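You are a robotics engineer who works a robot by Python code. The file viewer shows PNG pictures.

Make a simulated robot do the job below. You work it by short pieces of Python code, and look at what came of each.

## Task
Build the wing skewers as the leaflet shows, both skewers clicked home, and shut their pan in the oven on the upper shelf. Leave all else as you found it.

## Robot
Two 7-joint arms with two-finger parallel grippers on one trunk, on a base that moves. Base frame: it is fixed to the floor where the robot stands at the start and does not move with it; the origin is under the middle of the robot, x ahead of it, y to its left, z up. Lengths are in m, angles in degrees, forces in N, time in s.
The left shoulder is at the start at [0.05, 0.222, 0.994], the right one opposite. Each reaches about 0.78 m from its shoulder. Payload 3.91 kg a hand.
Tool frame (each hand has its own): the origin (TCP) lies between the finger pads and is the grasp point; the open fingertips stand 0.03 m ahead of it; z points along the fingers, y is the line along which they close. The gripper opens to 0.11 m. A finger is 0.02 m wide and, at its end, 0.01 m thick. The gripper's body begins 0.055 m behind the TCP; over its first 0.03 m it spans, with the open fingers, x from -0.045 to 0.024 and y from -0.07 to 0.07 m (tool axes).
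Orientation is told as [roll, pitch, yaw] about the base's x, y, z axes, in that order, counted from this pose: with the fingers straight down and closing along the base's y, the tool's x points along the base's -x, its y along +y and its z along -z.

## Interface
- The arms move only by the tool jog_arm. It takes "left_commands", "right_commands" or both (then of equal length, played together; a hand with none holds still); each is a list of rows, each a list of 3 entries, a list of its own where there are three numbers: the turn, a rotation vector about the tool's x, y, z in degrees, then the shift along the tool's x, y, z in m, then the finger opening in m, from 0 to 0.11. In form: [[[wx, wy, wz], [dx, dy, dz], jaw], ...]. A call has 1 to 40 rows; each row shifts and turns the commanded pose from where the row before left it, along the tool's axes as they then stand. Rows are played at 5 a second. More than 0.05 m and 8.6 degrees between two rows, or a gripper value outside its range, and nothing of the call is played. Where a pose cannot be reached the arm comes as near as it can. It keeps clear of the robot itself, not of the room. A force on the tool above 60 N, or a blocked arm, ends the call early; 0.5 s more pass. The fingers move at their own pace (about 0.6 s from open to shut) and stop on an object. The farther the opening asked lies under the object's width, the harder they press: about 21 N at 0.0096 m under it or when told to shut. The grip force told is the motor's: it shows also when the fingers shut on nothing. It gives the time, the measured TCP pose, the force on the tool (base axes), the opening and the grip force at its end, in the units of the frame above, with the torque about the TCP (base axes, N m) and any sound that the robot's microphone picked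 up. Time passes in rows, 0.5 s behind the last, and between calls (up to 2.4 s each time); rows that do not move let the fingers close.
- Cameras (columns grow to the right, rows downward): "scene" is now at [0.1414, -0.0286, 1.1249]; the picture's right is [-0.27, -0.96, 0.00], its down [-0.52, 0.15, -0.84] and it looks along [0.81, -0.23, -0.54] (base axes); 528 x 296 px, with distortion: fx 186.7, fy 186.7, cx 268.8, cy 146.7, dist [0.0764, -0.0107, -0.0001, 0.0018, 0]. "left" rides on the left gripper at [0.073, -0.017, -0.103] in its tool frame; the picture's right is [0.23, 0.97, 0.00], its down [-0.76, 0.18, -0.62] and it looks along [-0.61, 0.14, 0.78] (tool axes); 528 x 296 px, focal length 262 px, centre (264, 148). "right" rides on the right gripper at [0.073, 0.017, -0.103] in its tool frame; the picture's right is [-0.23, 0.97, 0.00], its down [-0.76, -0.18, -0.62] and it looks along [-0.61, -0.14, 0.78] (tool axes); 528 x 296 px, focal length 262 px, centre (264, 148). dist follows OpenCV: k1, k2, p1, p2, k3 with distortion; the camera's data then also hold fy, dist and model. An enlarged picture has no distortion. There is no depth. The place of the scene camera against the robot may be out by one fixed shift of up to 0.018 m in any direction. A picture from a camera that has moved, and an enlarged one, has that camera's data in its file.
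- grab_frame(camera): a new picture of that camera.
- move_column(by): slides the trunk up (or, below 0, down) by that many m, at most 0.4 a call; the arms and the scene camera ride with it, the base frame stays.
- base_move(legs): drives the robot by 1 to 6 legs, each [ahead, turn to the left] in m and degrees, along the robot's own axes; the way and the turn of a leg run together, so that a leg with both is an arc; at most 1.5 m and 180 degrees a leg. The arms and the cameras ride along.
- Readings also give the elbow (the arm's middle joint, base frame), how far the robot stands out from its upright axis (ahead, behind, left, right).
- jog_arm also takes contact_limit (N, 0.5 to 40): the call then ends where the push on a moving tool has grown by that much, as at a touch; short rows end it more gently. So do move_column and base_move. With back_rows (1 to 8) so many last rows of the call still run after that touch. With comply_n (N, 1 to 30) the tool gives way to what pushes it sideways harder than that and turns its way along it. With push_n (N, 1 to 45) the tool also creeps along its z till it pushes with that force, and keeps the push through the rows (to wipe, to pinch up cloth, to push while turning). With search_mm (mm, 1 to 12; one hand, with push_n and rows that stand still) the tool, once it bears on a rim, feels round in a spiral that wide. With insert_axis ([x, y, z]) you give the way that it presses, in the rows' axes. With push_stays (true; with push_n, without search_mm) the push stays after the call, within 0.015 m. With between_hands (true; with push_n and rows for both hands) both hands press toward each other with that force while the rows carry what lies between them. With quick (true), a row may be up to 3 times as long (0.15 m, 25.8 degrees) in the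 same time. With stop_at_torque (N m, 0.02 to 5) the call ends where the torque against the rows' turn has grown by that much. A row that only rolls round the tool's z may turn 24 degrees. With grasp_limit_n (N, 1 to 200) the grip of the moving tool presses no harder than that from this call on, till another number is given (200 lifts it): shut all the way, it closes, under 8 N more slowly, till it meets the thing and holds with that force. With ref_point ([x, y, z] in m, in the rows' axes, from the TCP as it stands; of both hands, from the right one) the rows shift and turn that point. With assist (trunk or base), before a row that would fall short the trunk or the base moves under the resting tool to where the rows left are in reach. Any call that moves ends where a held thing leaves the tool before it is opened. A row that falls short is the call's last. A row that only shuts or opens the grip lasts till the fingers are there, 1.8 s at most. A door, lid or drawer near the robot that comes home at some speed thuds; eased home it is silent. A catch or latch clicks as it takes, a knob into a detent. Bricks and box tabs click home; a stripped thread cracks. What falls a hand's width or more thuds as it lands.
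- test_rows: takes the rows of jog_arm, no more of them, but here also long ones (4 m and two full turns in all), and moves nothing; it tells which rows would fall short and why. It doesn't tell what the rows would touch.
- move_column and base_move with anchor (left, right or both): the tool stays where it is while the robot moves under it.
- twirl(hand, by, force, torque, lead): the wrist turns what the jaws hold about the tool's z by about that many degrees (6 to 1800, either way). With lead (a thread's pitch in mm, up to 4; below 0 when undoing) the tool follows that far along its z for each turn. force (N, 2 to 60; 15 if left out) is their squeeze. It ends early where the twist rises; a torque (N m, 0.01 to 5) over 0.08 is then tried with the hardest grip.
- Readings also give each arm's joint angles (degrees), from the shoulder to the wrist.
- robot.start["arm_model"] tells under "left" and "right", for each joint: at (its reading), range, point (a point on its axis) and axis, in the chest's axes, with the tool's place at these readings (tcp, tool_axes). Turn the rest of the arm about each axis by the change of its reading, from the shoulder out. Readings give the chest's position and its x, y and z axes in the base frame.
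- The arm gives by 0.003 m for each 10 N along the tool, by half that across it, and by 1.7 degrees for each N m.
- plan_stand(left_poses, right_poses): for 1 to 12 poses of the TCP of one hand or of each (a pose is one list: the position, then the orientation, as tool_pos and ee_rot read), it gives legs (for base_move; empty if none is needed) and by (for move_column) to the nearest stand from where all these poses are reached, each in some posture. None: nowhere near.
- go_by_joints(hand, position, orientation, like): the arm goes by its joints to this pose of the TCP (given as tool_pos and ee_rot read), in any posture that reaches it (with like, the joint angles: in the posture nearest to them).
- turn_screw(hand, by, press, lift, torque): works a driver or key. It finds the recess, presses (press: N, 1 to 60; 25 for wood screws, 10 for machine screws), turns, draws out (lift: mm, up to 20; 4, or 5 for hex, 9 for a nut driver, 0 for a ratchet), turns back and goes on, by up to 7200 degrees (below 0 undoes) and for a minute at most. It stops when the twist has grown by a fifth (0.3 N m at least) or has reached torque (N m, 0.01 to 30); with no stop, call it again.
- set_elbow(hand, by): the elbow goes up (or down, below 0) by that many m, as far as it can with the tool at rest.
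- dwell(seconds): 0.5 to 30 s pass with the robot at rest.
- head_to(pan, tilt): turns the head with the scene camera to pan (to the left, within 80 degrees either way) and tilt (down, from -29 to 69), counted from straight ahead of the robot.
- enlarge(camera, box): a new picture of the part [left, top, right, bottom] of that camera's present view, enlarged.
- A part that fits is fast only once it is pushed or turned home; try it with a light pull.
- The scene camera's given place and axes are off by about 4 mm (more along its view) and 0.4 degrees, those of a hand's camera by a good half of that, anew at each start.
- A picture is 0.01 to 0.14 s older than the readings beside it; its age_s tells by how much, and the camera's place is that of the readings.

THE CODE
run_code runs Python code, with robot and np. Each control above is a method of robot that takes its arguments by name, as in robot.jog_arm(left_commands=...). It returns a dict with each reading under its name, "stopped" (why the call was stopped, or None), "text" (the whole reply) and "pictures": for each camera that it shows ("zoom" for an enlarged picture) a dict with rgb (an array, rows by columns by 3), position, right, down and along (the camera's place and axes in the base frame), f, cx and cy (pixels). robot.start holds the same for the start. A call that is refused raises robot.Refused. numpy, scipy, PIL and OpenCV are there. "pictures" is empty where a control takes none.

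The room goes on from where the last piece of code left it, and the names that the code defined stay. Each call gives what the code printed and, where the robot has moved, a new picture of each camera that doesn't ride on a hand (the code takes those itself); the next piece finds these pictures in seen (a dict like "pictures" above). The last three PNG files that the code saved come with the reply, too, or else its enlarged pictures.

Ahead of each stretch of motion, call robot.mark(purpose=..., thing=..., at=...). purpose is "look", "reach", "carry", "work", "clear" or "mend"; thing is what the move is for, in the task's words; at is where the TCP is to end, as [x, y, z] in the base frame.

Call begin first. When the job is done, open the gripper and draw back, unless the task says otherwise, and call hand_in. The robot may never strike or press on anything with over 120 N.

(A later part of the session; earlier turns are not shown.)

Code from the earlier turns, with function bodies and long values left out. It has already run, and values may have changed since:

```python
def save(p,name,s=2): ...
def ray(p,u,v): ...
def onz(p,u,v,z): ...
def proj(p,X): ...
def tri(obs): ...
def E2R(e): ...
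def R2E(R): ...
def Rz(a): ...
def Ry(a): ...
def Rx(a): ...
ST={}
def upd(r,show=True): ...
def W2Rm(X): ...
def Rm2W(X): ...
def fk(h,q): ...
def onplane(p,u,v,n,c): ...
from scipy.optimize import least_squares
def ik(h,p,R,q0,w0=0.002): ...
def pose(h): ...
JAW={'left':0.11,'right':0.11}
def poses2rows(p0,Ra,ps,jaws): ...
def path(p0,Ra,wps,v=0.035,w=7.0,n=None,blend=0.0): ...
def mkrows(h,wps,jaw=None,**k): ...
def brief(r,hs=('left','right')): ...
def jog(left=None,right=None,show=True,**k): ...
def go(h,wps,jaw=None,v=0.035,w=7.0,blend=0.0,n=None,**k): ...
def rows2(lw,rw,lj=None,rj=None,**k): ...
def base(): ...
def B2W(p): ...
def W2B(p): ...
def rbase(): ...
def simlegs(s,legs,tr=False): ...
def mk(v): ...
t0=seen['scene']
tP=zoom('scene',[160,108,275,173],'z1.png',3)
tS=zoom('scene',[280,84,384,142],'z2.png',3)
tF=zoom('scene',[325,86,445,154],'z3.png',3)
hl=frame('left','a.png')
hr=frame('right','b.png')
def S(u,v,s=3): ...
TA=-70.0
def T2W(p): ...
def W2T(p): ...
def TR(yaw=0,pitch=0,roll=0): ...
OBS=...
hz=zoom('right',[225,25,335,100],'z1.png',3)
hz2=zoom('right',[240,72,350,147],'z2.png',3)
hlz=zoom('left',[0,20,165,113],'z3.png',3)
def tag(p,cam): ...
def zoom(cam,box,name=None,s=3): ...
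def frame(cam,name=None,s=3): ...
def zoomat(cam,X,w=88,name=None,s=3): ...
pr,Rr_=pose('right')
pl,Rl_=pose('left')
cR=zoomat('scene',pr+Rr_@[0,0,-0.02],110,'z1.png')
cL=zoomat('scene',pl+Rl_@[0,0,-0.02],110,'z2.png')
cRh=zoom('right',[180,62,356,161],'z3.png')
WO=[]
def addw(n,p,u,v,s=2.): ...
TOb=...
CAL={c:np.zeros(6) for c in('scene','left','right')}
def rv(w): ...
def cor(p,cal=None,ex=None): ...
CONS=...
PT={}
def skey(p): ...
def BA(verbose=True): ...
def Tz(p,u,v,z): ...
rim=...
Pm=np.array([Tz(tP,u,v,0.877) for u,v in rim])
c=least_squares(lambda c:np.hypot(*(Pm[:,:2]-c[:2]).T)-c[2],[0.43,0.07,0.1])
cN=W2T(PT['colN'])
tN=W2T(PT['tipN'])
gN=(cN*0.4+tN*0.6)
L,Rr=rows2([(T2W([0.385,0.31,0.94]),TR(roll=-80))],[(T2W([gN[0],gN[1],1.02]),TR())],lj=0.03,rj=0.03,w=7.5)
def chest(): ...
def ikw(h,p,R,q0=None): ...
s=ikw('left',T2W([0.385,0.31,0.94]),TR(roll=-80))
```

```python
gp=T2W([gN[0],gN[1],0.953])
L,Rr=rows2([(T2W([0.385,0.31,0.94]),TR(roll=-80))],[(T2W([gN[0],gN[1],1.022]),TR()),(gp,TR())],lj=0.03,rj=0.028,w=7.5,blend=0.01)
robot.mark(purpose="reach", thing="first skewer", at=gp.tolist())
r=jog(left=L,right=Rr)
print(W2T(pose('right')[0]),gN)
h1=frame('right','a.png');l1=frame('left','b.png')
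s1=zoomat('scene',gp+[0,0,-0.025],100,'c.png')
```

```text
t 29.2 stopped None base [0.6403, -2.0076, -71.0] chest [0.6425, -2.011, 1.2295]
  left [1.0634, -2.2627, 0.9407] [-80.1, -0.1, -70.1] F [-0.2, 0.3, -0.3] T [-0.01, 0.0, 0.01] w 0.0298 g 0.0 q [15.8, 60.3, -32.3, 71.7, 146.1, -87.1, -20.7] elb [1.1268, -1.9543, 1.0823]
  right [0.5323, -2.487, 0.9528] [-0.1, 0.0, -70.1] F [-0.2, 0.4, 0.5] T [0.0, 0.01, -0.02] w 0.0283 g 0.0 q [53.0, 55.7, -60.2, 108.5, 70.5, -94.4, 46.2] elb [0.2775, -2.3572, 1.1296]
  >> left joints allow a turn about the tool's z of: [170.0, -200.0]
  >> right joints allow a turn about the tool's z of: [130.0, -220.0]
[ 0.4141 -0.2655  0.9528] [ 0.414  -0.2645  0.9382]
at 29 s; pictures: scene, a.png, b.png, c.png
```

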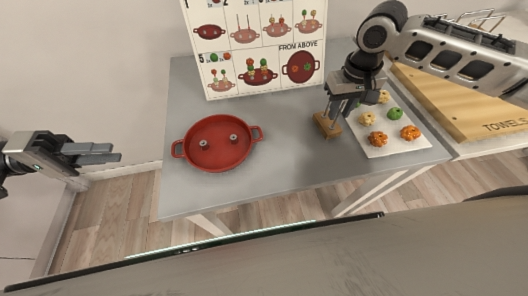

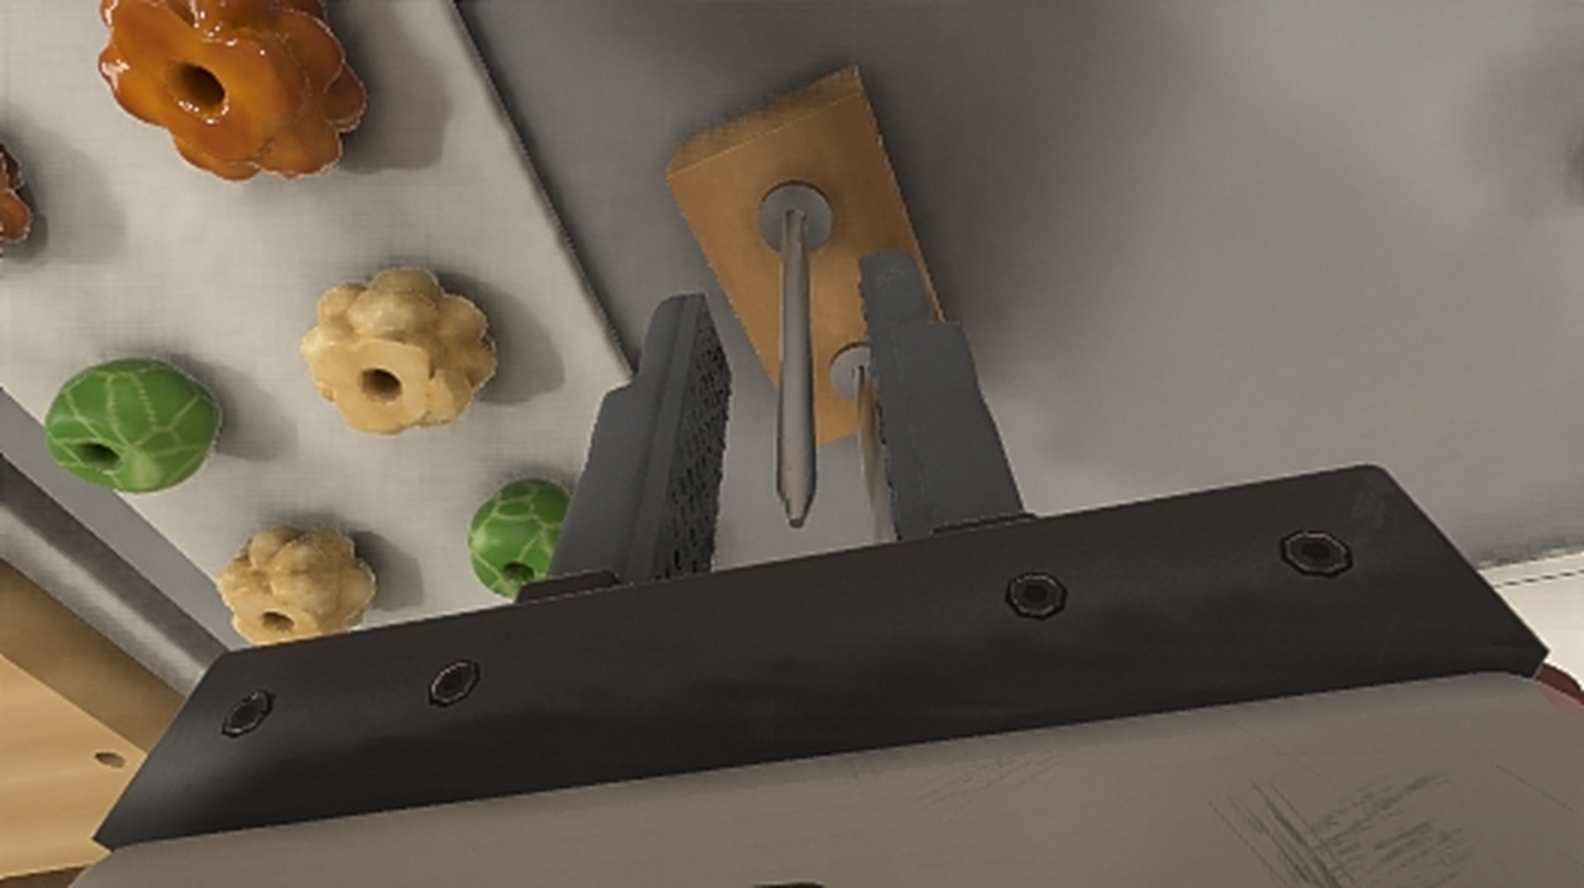

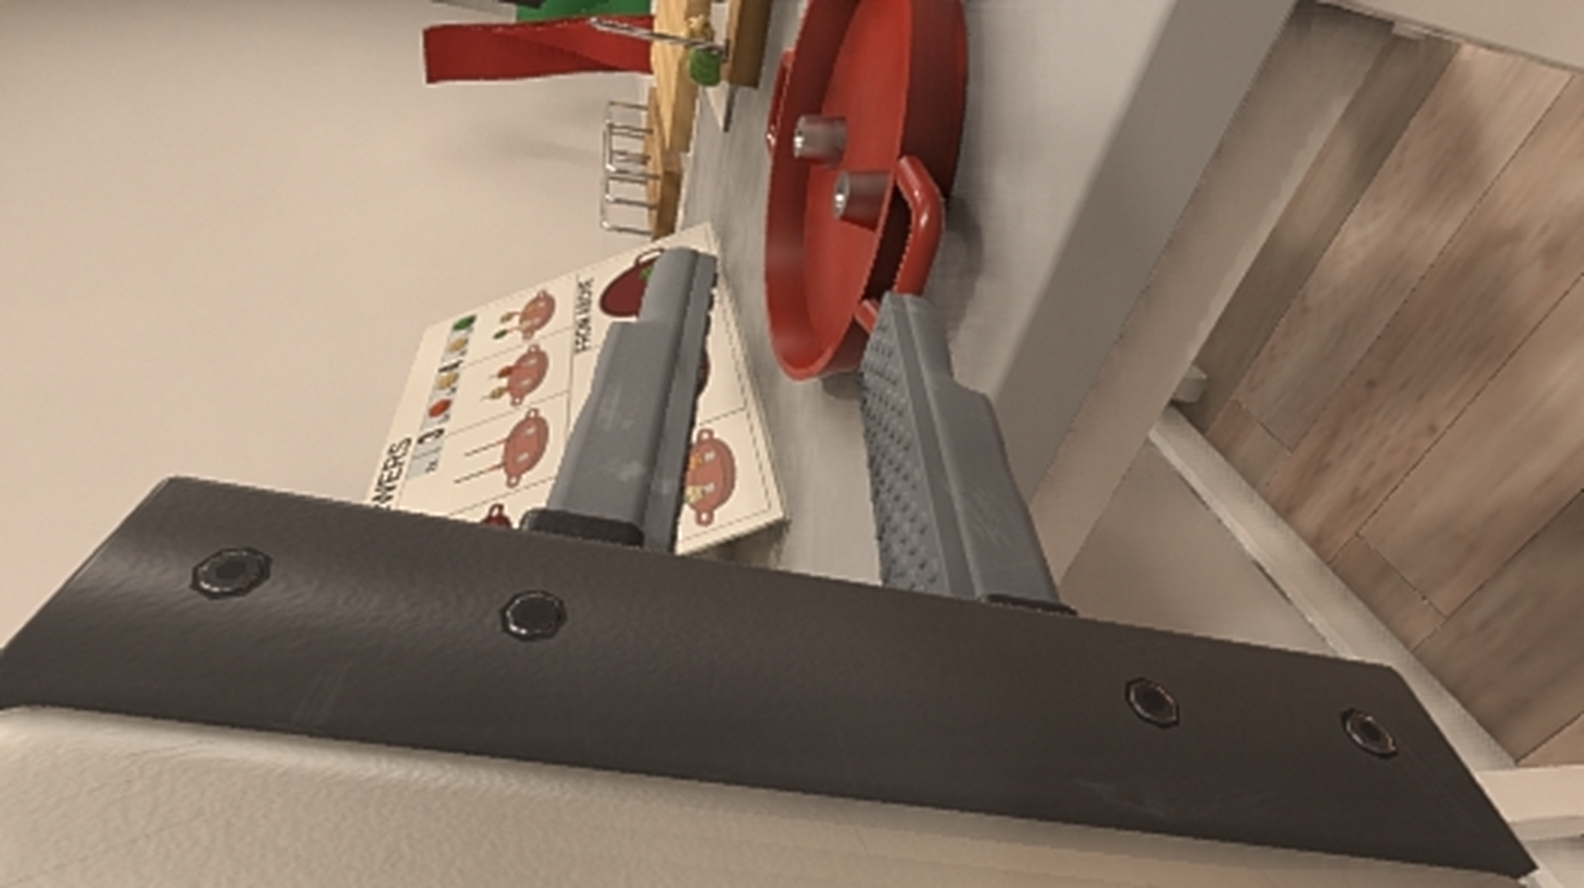

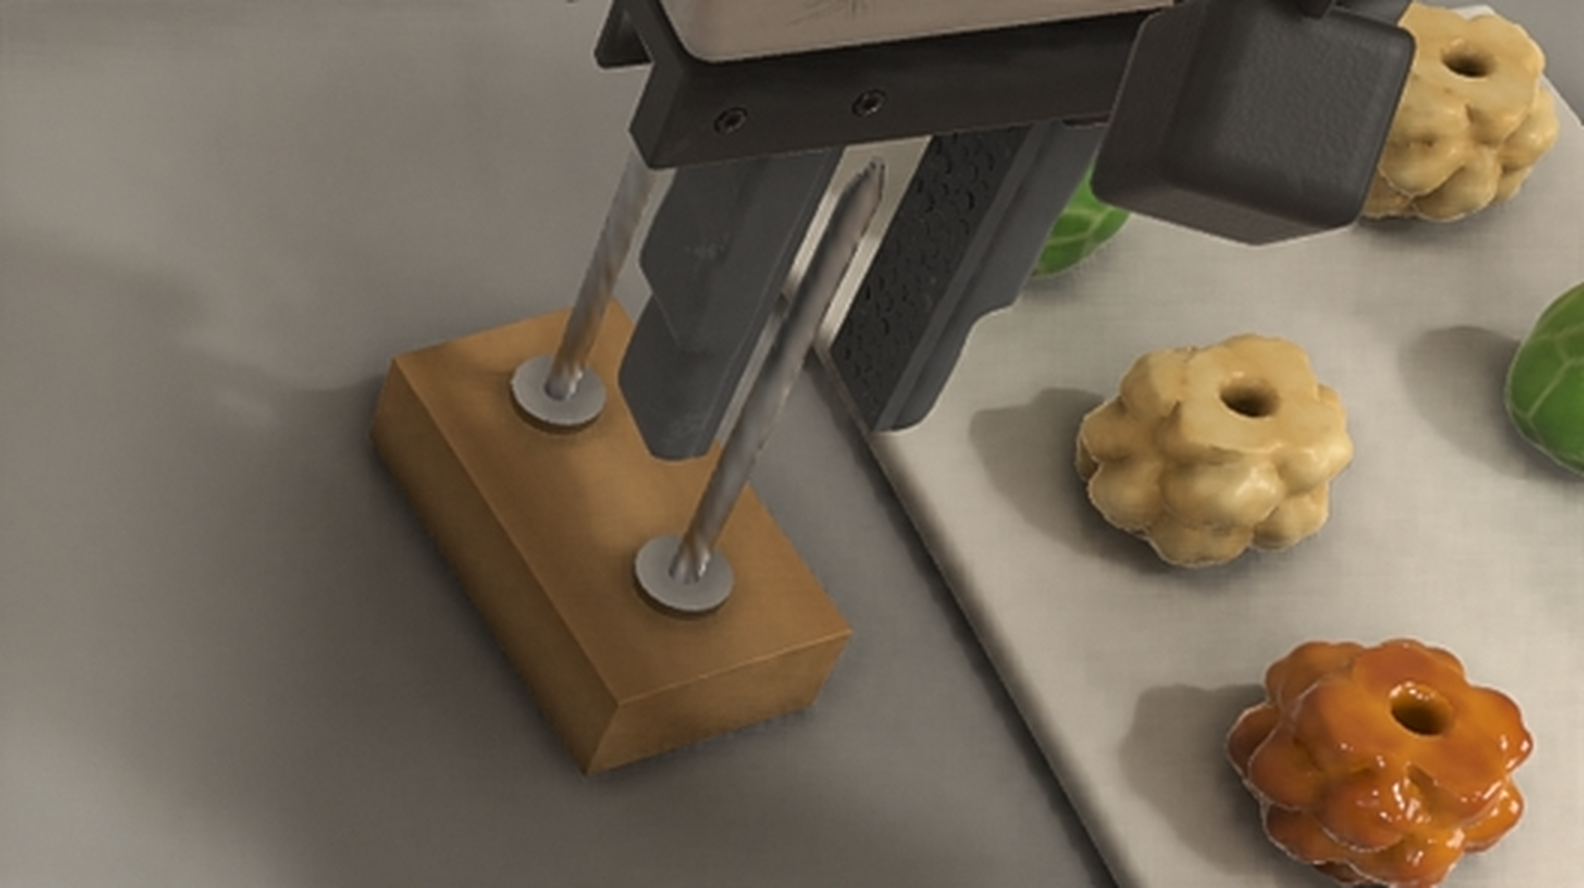

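```python
for a in [('colN',h1,795,217),('tipN',h1,796,521),('blk1',h1,667,177),('o1',h1,196,89,3),('p1',h1,381,383,3),('g2',h1,100,456,3),('p2',h1,278,622,3),('g1',h1,519,574,3),('g1',tF,470,161,3),
 ('colN',s1,684,574),('colF',s1,558,391),('tipN',s1,877,164,3),('o1',s1,1421,708,3),('p1',s1,1249,398,3),('p2',s1,1467,62,3),('blk1',s1,852,630),('blk2',s1,621,703)]: addw(*a)
TOb+=[('right','s',1,1,s1,730,120),('right','s',0,1,s1,868,102),('right','f',1,-1,s1,874,430),('right','f',1,-1,h1,702,293),('right','f',1,1,h1,859,258)]
BA()
p,R=pose('right');print(R.T@(PT['colN']-p),R.T@(PT['tipN']-p))
l1z=zoom('left',[228,30,320,82],'a.png')
l1b=zoom('left',[380,0,528,83],'b.png',2)
l1c=zoom('left',[205,20,375,116],'c.png')
```

```text
cal {'scene': array([-0.0159, -0.0018, -0.0038,  0.0017,  0.0034, -0.0115]), 'left': array([ 0.0009, -0.0002,  0.0023,  0.0027,  0.0015,  0.0018]), 'right': array([ 0.0002, -0.0009, -0.0015,  0.0015,  0.0011,  0.0025])} g [ 0.0096  0.0009  0.0299  0.0229  0.0253  0.0461 -0.0643]
rms 0.5218186989859092 max 3.4893886624012564 81
blk1 [ 0.3965 -0.2917  0.874 ] [0.0005 0.0009 0.0015]
blk2 [ 0.3882 -0.2436  0.8741] [0.0005 0.001  0.0015]
blk3 [ 0.4842 -0.2768  0.8741] [0.0005 0.0012 0.0015]
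colF [ 0.4598 -0.256   0.8767] [0.0004 0.0011 0.0015]
colN [ 0.4125 -0.264   0.8767] [0.0004 0.0009 0.0015]
g1 [ 0.496  -0.3709  0.8941] [0.0054 0.0143 0.0123]
g2 [ 0.4297 -0.468   0.8886] [0.0024 0.0027 0.003 ]
o1 [ 0.3524 -0.3738  0.8905] [0.001  0.0011 0.0018]
o2 [ 0.355  -0.4693  0.8905] [0.0015 0.0015 0.002 ]
p1 [ 0.4259 -0.3778  0.8891] [0.0013 0.0022 0.0026]
p2 [ 0.5038 -0.4638  0.8891] [0.0019 0.0031 0.0027]
sL [0.4231 0.1101 0.8752] [0.0007 0.001  0.0017]
sR [0.4293 0.0263 0.8752] [0.0007 0.0012 0.0017]
tipF [ 0.4608 -0.2562  0.9795] [0.0004 0.0011 0.0013]
tipN [ 0.4135 -0.2644  0.9795] [0.0004 0.0009 0.0013]
[0.0015 0.0017 0.0761] [ 0.0005  0.0011 -0.0267]
at 29 s; pictures: a.png, b.png, c.png
```

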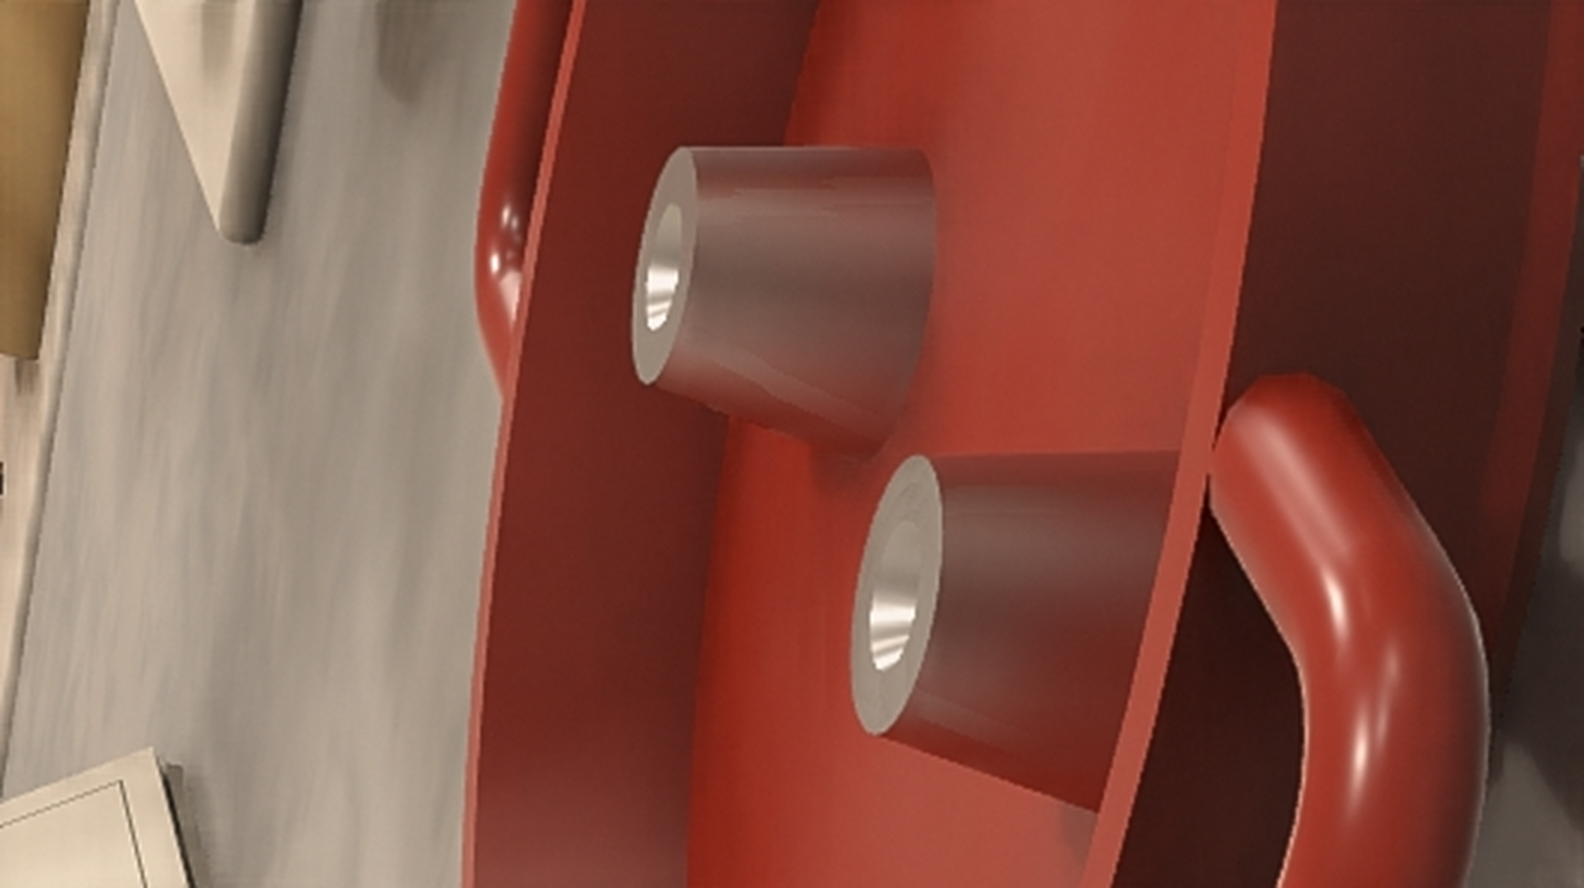

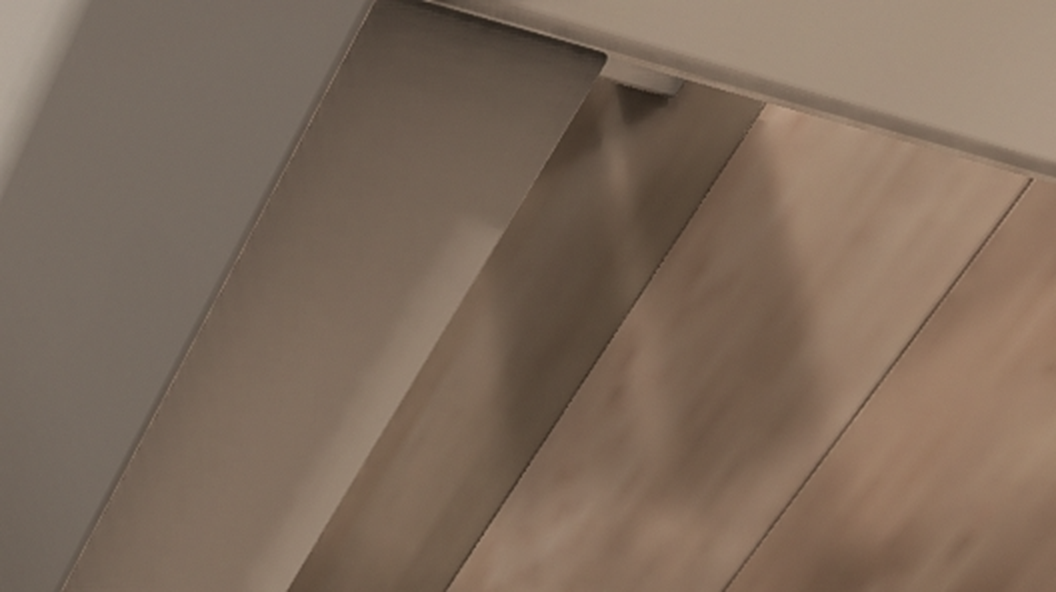

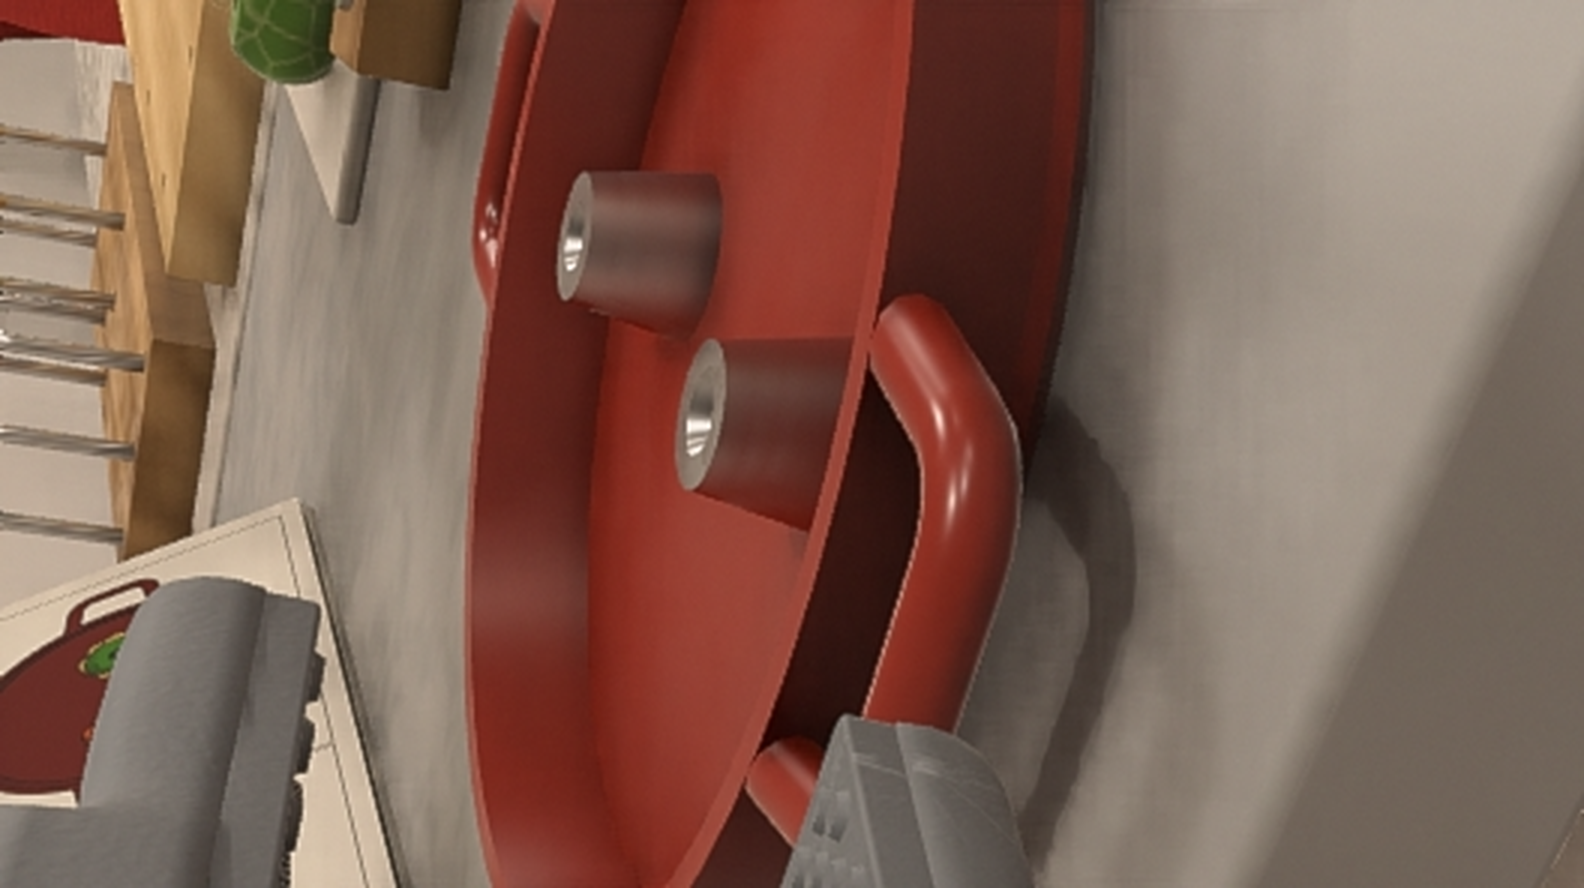

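```python
addw('sL',l1z,897,595);addw('sR',l1z,665,265);CONS.append(lambda P:(P['g1'][2]-P['g2'][2])/0.001);BA(False)
print(W2T(PT['sL']),W2T(PT['sR']))
r=jog(right=[[[0,0,0],[0.0008,0.0011,0],0.018],[[0,0,0],[0,0,0],0.0]])
if 0.002<r['right_width']<0.009:
    p,R=pose('right');tgt=np.r_[PT['sL'][:2],0.986]
    robot.mark(purpose="carry", thing="first skewer", at=tgt.tolist())
    rows=mkrows('right',[(p+[0,0,0.05],TR()),(np.r_[tgt[:2],1.0],TR()),(tgt,TR())],v=0.025,blend=0.02)
    print(robot.test_rows(right_commands=rows)['text'])
h2=frame('right','a.png',2)
```

```text
[0.4228 0.11   0.8759] [0.4288 0.0263 0.876 ]
t 29.8 stopped None base [0.6403, -2.0076, -71.0] chest [0.6424, -2.0109, 1.2295]
  right [0.5341, -2.4849, 0.9523] [-0.1, 0.0, -70.2] F [0.1, -0.4, 0.7] T [0.02, 0.0, 0.02] w 0.0053 g 21.1 q [53.0, 55.6, -60.2, 108.8, 70.4, -94.4, 46.5] elb [0.277, -2.3507, 1.1288]
  >> right joints allow a turn about the tool's z of: [130.0, -220.0]
every row is in reach
at 30 s; pictures: scene, a.png
```

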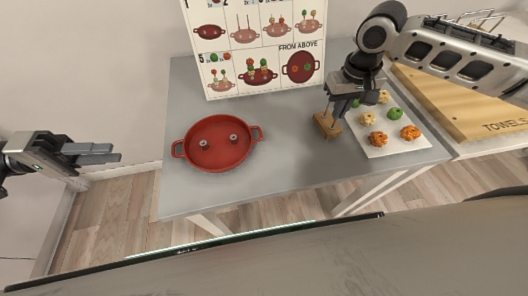

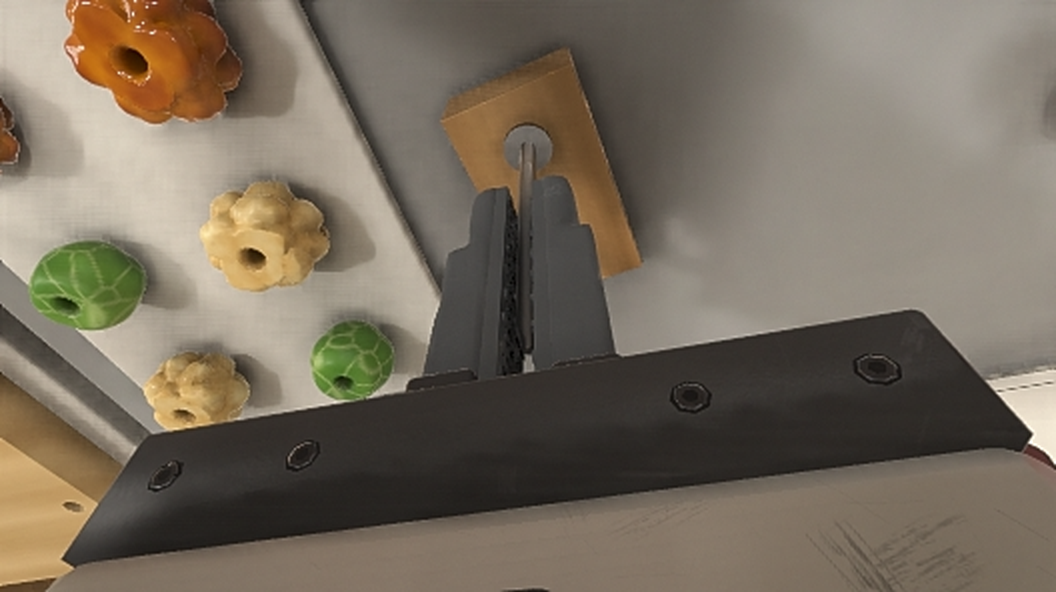

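```python
r=jog(right=rows)
p,R=pose('right');print(W2T(p),W2T(PT['sL']))
X=PT['sL']+[0,0,0.015]
a1=zoomat('right',X,88,'a.png');a2=zoomat('left',X,88,'b.png');a3=zoomat('scene',X,70,'c.png')
```

```text
t 34.0 stopped None base [0.6403, -2.0076, -71.0] chest [0.6424, -2.011, 1.2289]
  right [0.8871, -2.3675, 0.9868] [-0.1, 0.0, -70.1] F [0.4, -0.4, -0.1] T [0.01, 0.03, -0.01] w 0.0053 g 20.9 q [72.3, -8.3, -77.7, 71.1, 68.4, -97.8, 75.4] elb [0.6018, -2.3774, 1.1445]
  >> right joints allow a turn about the tool's z of: [100.0, -250.0]
[0.4231 0.1087 0.9868] [0.4228 0.11   0.8759]
at 34 s; pictures: scene, a.png, b.png, c.png
```

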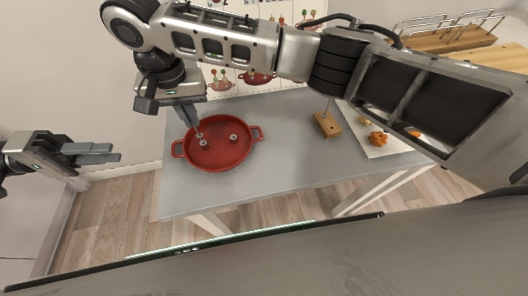

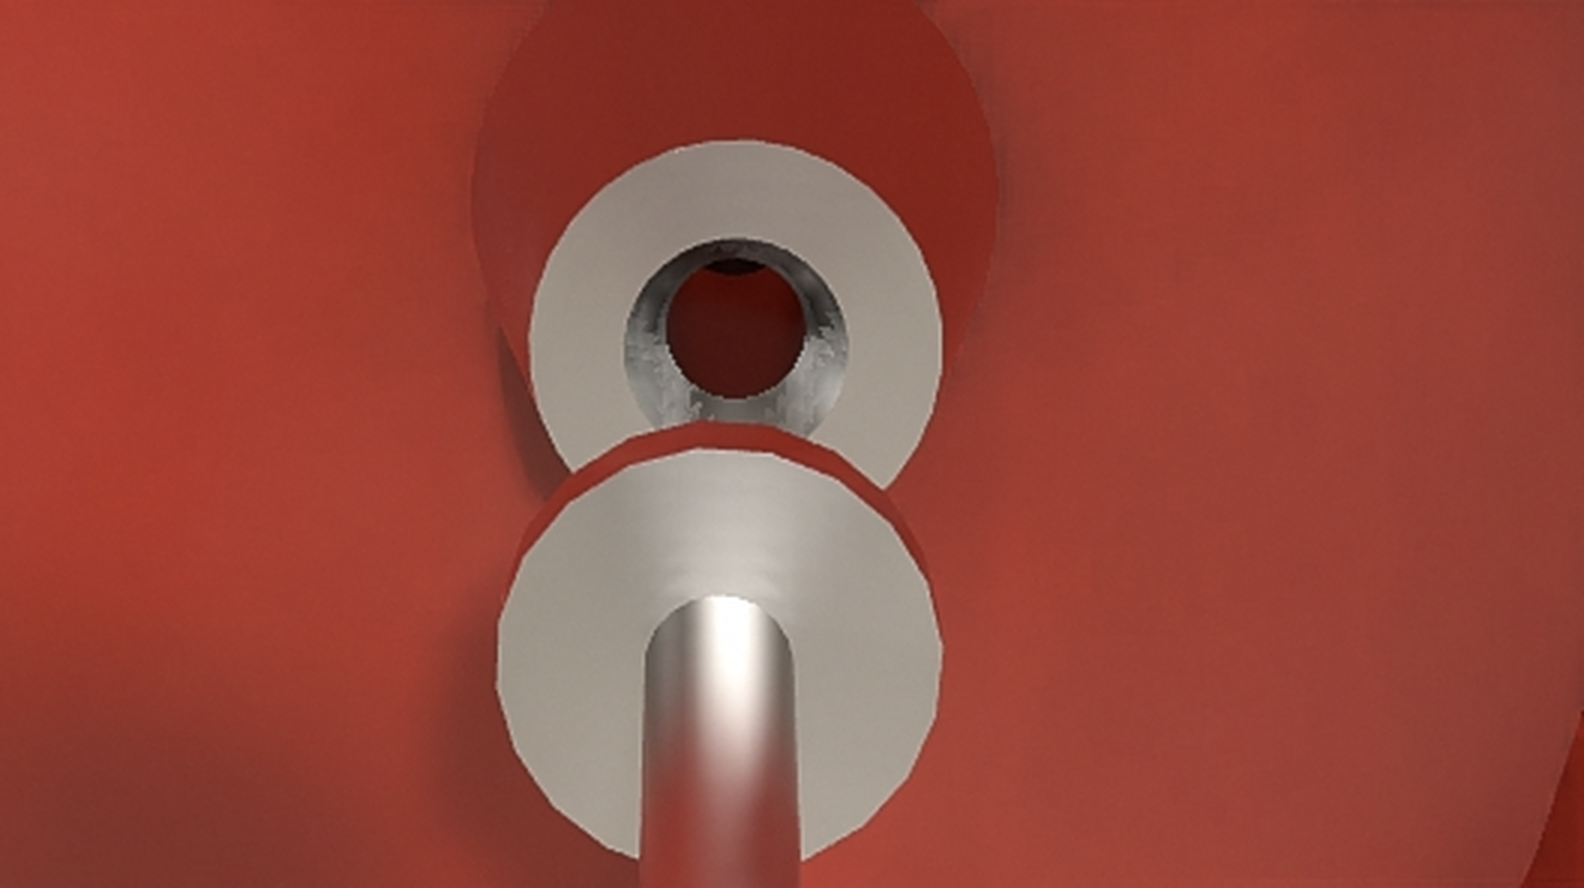

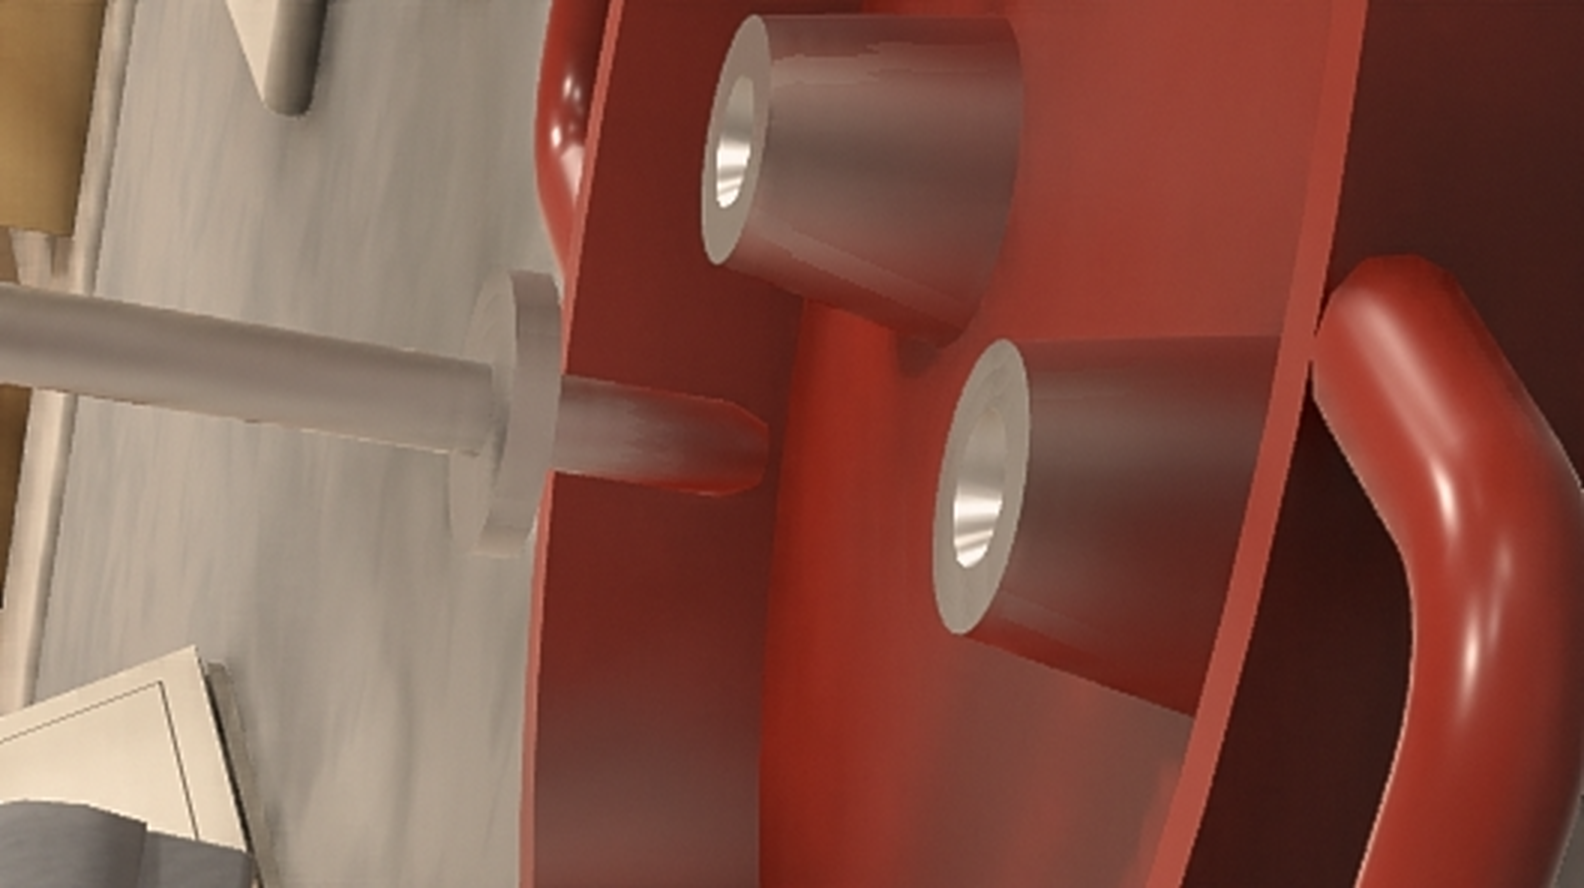

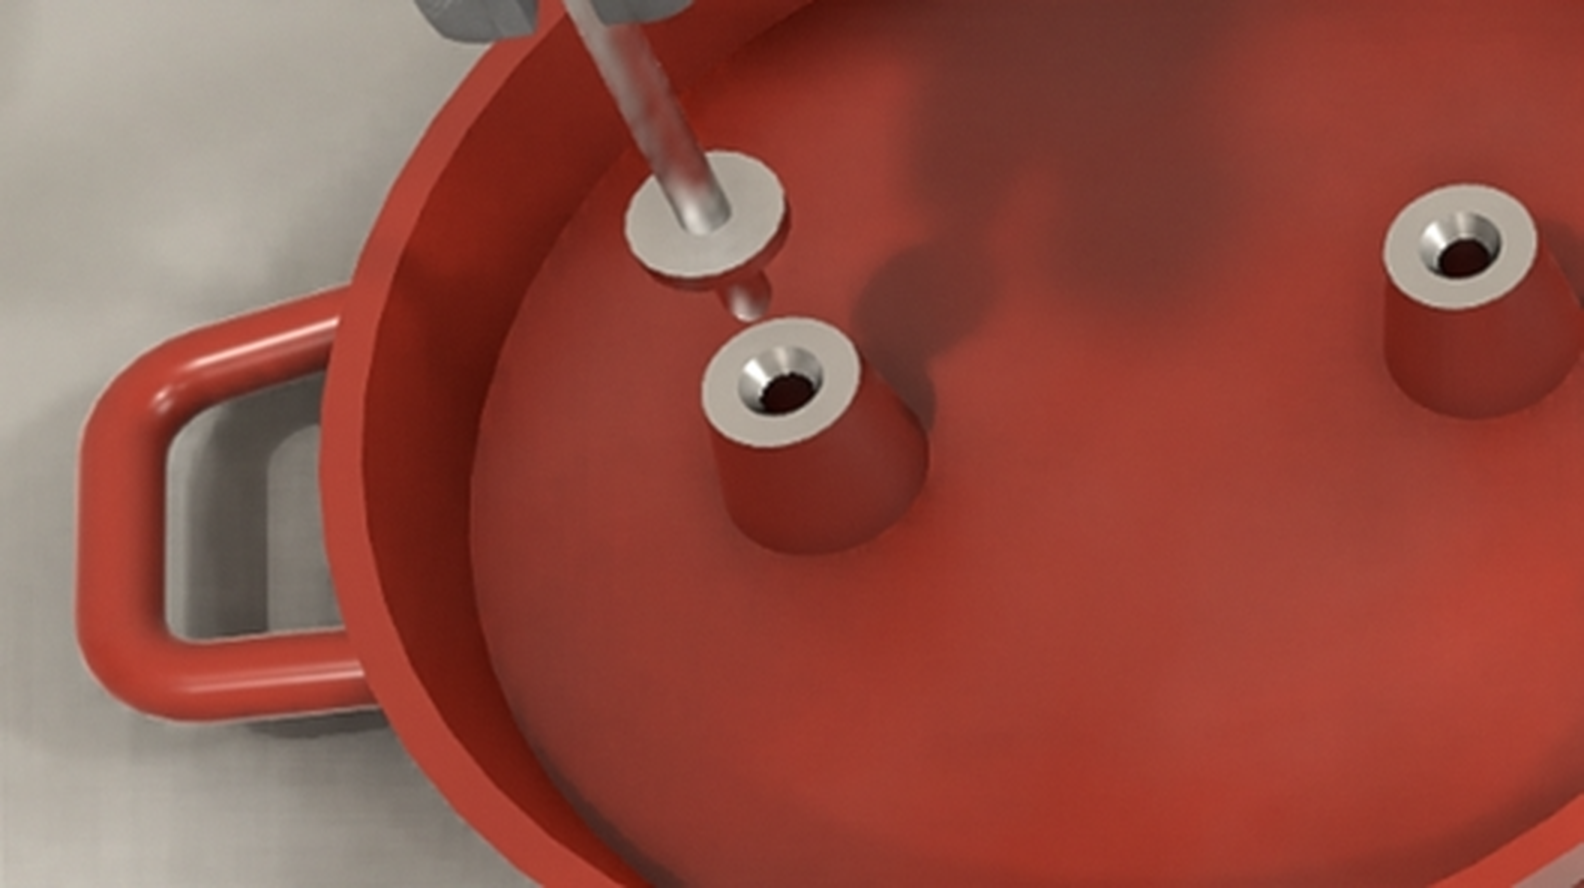

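```python
def T3(*o):
    X,e=tri([(cor(p),*S(u,v)) for p,u,v in o]);return X,e
so,e=T3((a1,736,348),(a2,981,487),(a3,781,382));print(W2T(so),e)
co,e=T3((a1,719,668),(a2,482,412),(a3,705,214));print(W2T(co),e)
print('d',W2T(so)-W2T(co), 'in tool',R.T@(co-p))
nT=Rz(TA)@[0,1,0]
pl_=onplane(cor(a2),*S(764,452),nT,nT@co);up_=onplane(cor(a2),*S(0,335),nT,nT@co);c2=onplane(cor(a2),*S(482,412),nT,nT@co);s2=onplane(cor(a2),*S(981,487),nT,nT@so)
print(W2T(up_),W2T(c2),W2T(pl_),W2T(s2))
addw('sL',a1,736,348);addw('sL',a3,781,382);addw('sR',a3,1460,246)
```

```text
[0.4225 0.1096 0.8756] [0.0011, 0.0007, 0.0006]
[0.4232 0.1086 0.9097] [0.0012, 0.0008, 0.0007]
d [-0.0007  0.001  -0.0341] in tool [-0.0001  0.      0.0771]
[0.4241 0.1086 0.9411] [0.424  0.1086 0.9097] [0.4236 0.1086 0.8905] [0.4233 0.1096 0.8755]
at 34 s; pictures: none, as the robot has not moved
```

```python
def wrows(h,ds,jaw=None):
    p,R=pose(h);j=JAW[h] if jaw is None else jaw
    return [[[0,0,0],(R.T@np.array(d,float)).tolist(),j] for d in ds]
def Td(d): return Rz(TA)@np.array(d,float)
robot.mark(purpose="work", thing="first skewer", at=(p+Td([-0.0005,0.001,-0.031])).tolist())
ds=[Td([-0.0005,0.001,-0.005])]+[[0,0,-0.005]]*2+[[0,0,-0.004]]*2+[[0,0,-0.002]]*8
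r=jog(right=wrows('right',ds),contact_limit=22)
b2=zoomat('left',X,88,'b.png',2);b1=frame('right','a.png',2)
```

```text
t 36.8 stopped None base [0.6403, -2.0076, -71.0] chest [0.6425, -2.011, 1.2306]
  right [0.8883, -2.3657, 0.957] [0.0, -0.1, -70.2] F [-1.7, -0.6, 15.2] T [0.03, 0.08, -0.01] w 0.0053 g 21.4 q [69.3, -8.6, -79.6, 69.0, 66.0, -94.7, 74.2] elb [0.6039, -2.3677, 1.1309]
  >> right joints allow a turn about the tool's z of: [110.0, -250.0]
  >> heard: snap
at 37 s; pictures: scene, b.png, a.png
```

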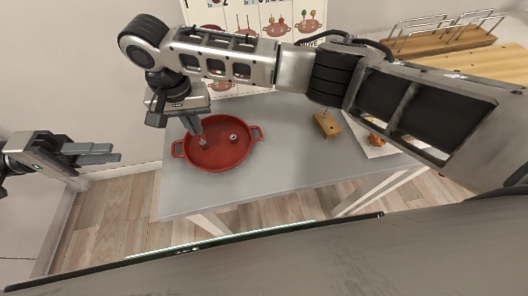

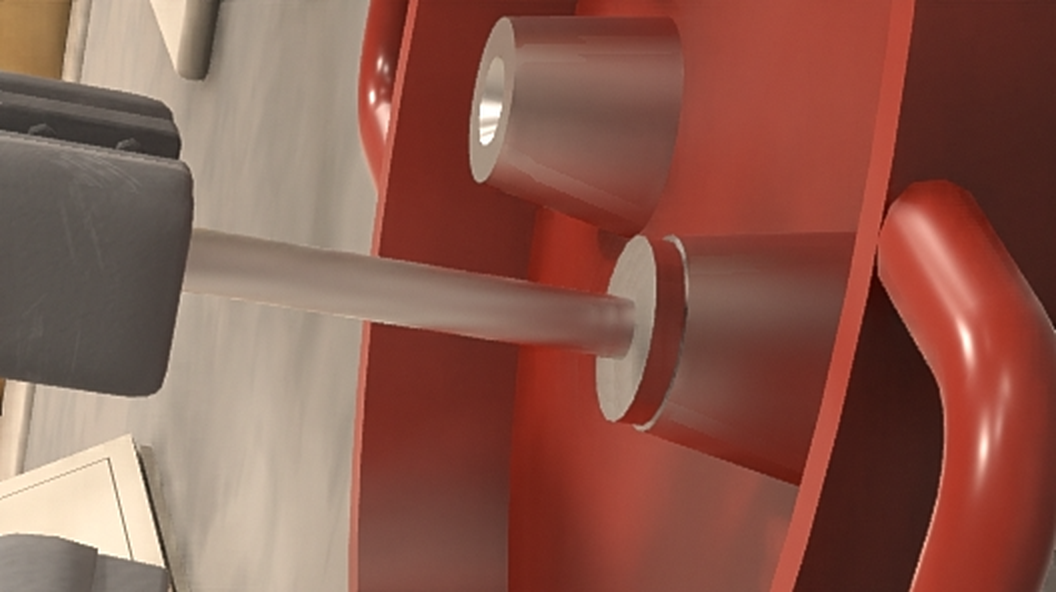

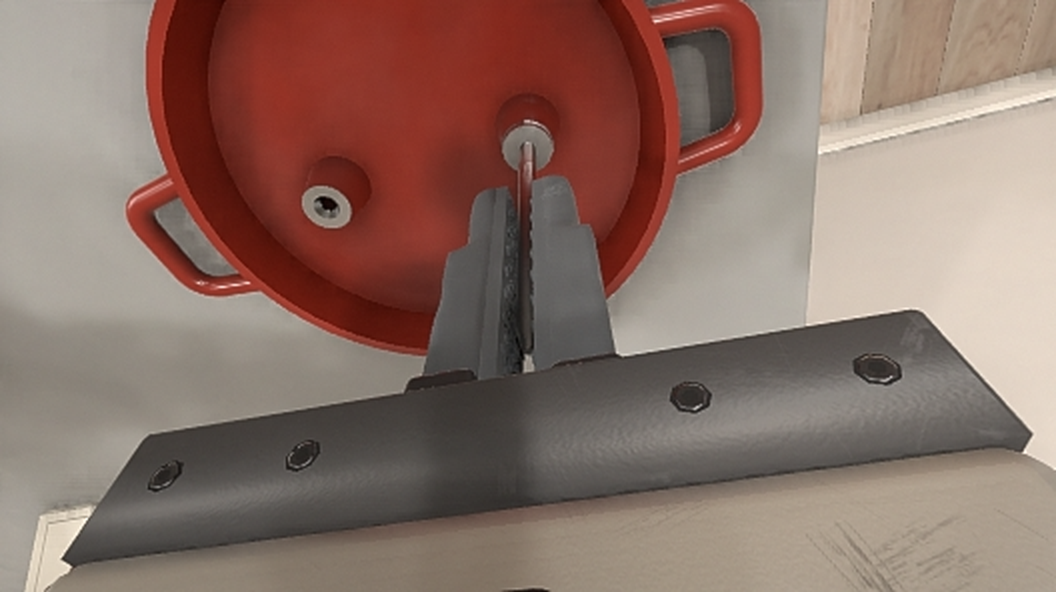

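```python
robot.mark(purpose="work", thing="first skewer, light pull", at=(pose('right')[0]+[0,0,0.002]).tolist())
r=jog(right=wrows('right',[[0,0,0.003]]*2))
```

```text
t 37.4 stopped None base [0.6404, -2.0076, -71.0] chest [0.6431, -2.0104, 1.2292]
  right [0.8884, -2.3658, 0.9571] [0.0, -0.1, -70.2] F [-1.1, -0.6, 1.6] T [-0.03, 0.03, 0.02] w 0.0053 g 20.8 q [69.3, -8.5, -79.5, 69.3, 66.0, -94.8, 74.3] elb [0.6039, -2.3677, 1.1309]
  >> right joints allow a turn about the tool's z of: [110.0, -250.0]
at 37 s; pictures: scene
```

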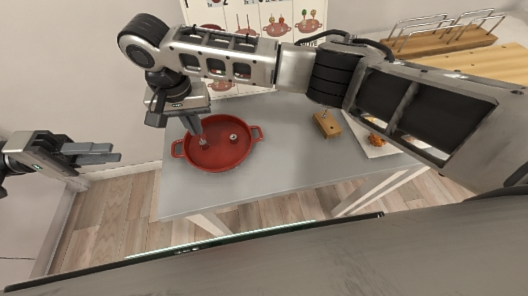

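```python
r=jog(right=wrows('right',[[0,0,0.0025]]*2+[[0,0,0]]*4))
b3=zoomat('left',X,88,'b.png',2);b4=zoom('left',[205,20,375,116],'c.png',2)
```

```text
t 38.7 stopped None base [0.6403, -2.0076, -71.0] chest [0.6434, -2.0105, 1.2294]
  right [0.8889, -2.3657, 0.9598] [-0.1, -0.1, -70.2] F [0.7, -0.3, -0.2] T [-0.02, 0.03, -0.03] w 0.0053 g 21.6 q [69.6, -8.5, -79.2, 69.6, 66.2, -95.3, 74.5] elb [0.5997, -2.3707, 1.1315]
  >> left_mean force: [0.0, -0.3, 0.14]
  >> right_mean force: [-0.21, -0.28, -0.54]
  >> right joints allow a turn about the tool's z of: [110.0, -250.0]
  >> heard: pop
at 39 s; pictures: scene, b.png, c.png
```

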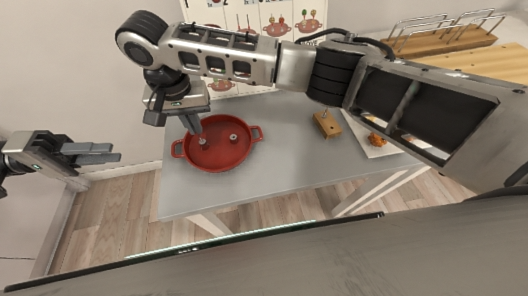

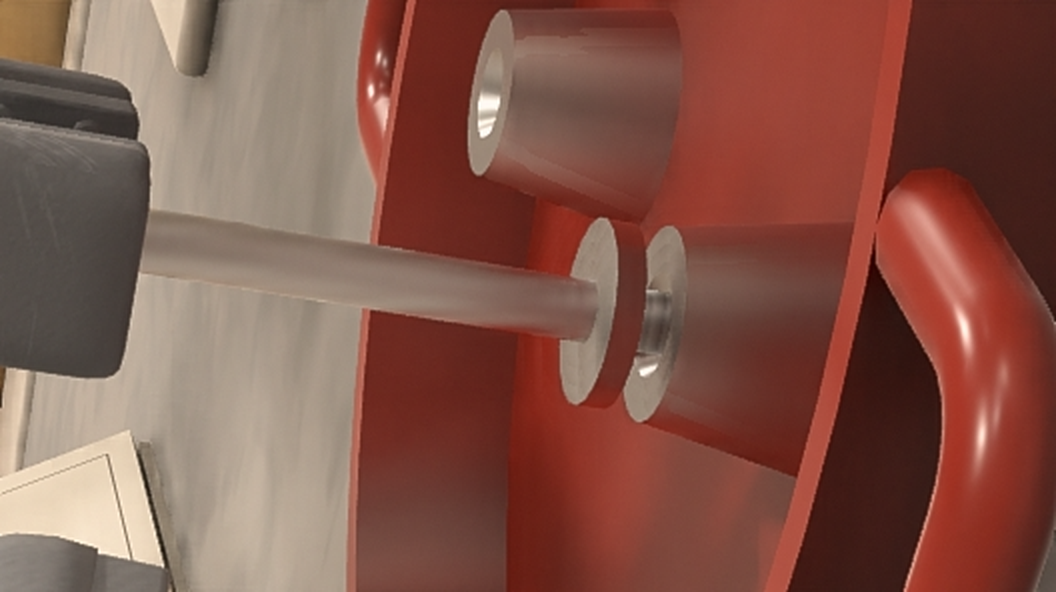

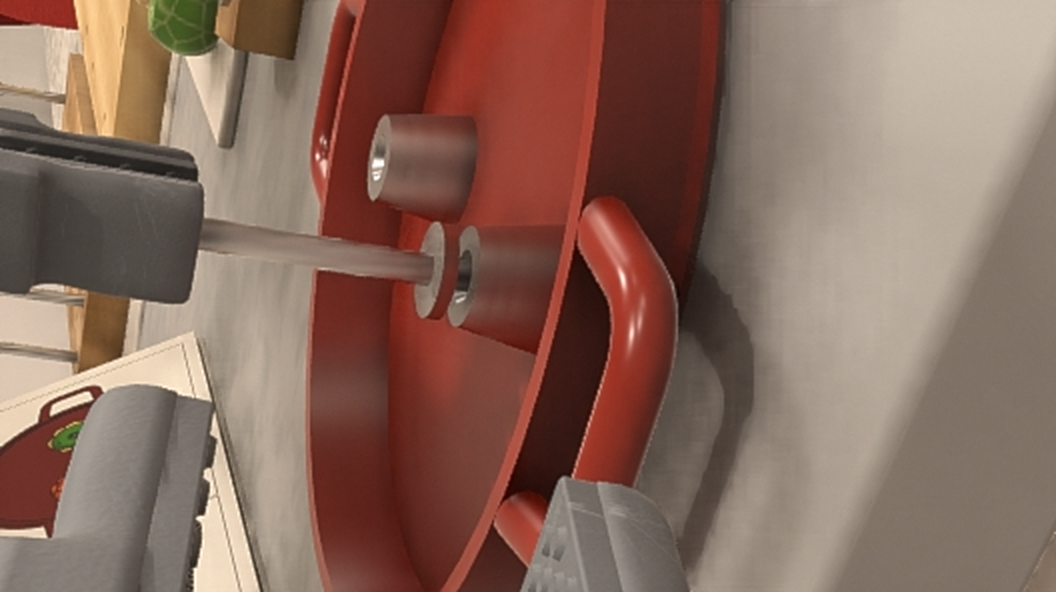

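```python
robot.mark(purpose="work", thing="first skewer, press home again", at=(pose('right')[0]+[0,0,-0.003]).tolist())
r=jog(right=wrows('right',[[0,0,0.006],[0,0,0.008],[0,0,0.006]]))
ds=[[0,0,-0.005]]*3+[[0,0,-0.004]]+[[0,0,-0.002]]*9
r=jog(right=wrows('right',ds),contact_limit=28)
b2=zoomat('left',X,88,'b.png',2);b1=zoomat('right',X,88,'a.png',2)
```

```text
t 39.8 stopped None base [0.6403, -2.0076, -71.0] chest [0.6434, -2.0105, 1.2294]
  right [0.8887, -2.3661, 0.9788] [-0.1, 0.0, -70.2] F [0.2, 0.5, -0.3] T [0.05, 0.01, 0.01] w 0.0053 g 21.3 q [71.2, -8.7, -77.7, 70.3, 67.2, -97.4, 75.0] elb [0.6026, -2.3723, 1.1384]
  >> right joints allow a turn about the tool's z of: [100.0, -250.0]
t 42.7 stopped None base [0.6403, -2.0076, -71.0] chest [0.6436, -2.0107, 1.2299]
  right [0.8897, -2.3669, 0.9511] [0.0, -0.3, -70.3] F [-4.2, -0.7, 18.6] T [-0.08, 0.11, 0.01] w 0.0059 g 20.8 q [69.3, -8.5, -80.6, 68.8, 66.2, -93.7, 74.3] elb [0.6019, -2.3708, 1.1314]
  >> right joints allow a turn about the tool's z of: [110.0, -240.0]
  >> heard: snap
at 43 s; pictures: scene, b.png, a.png
```

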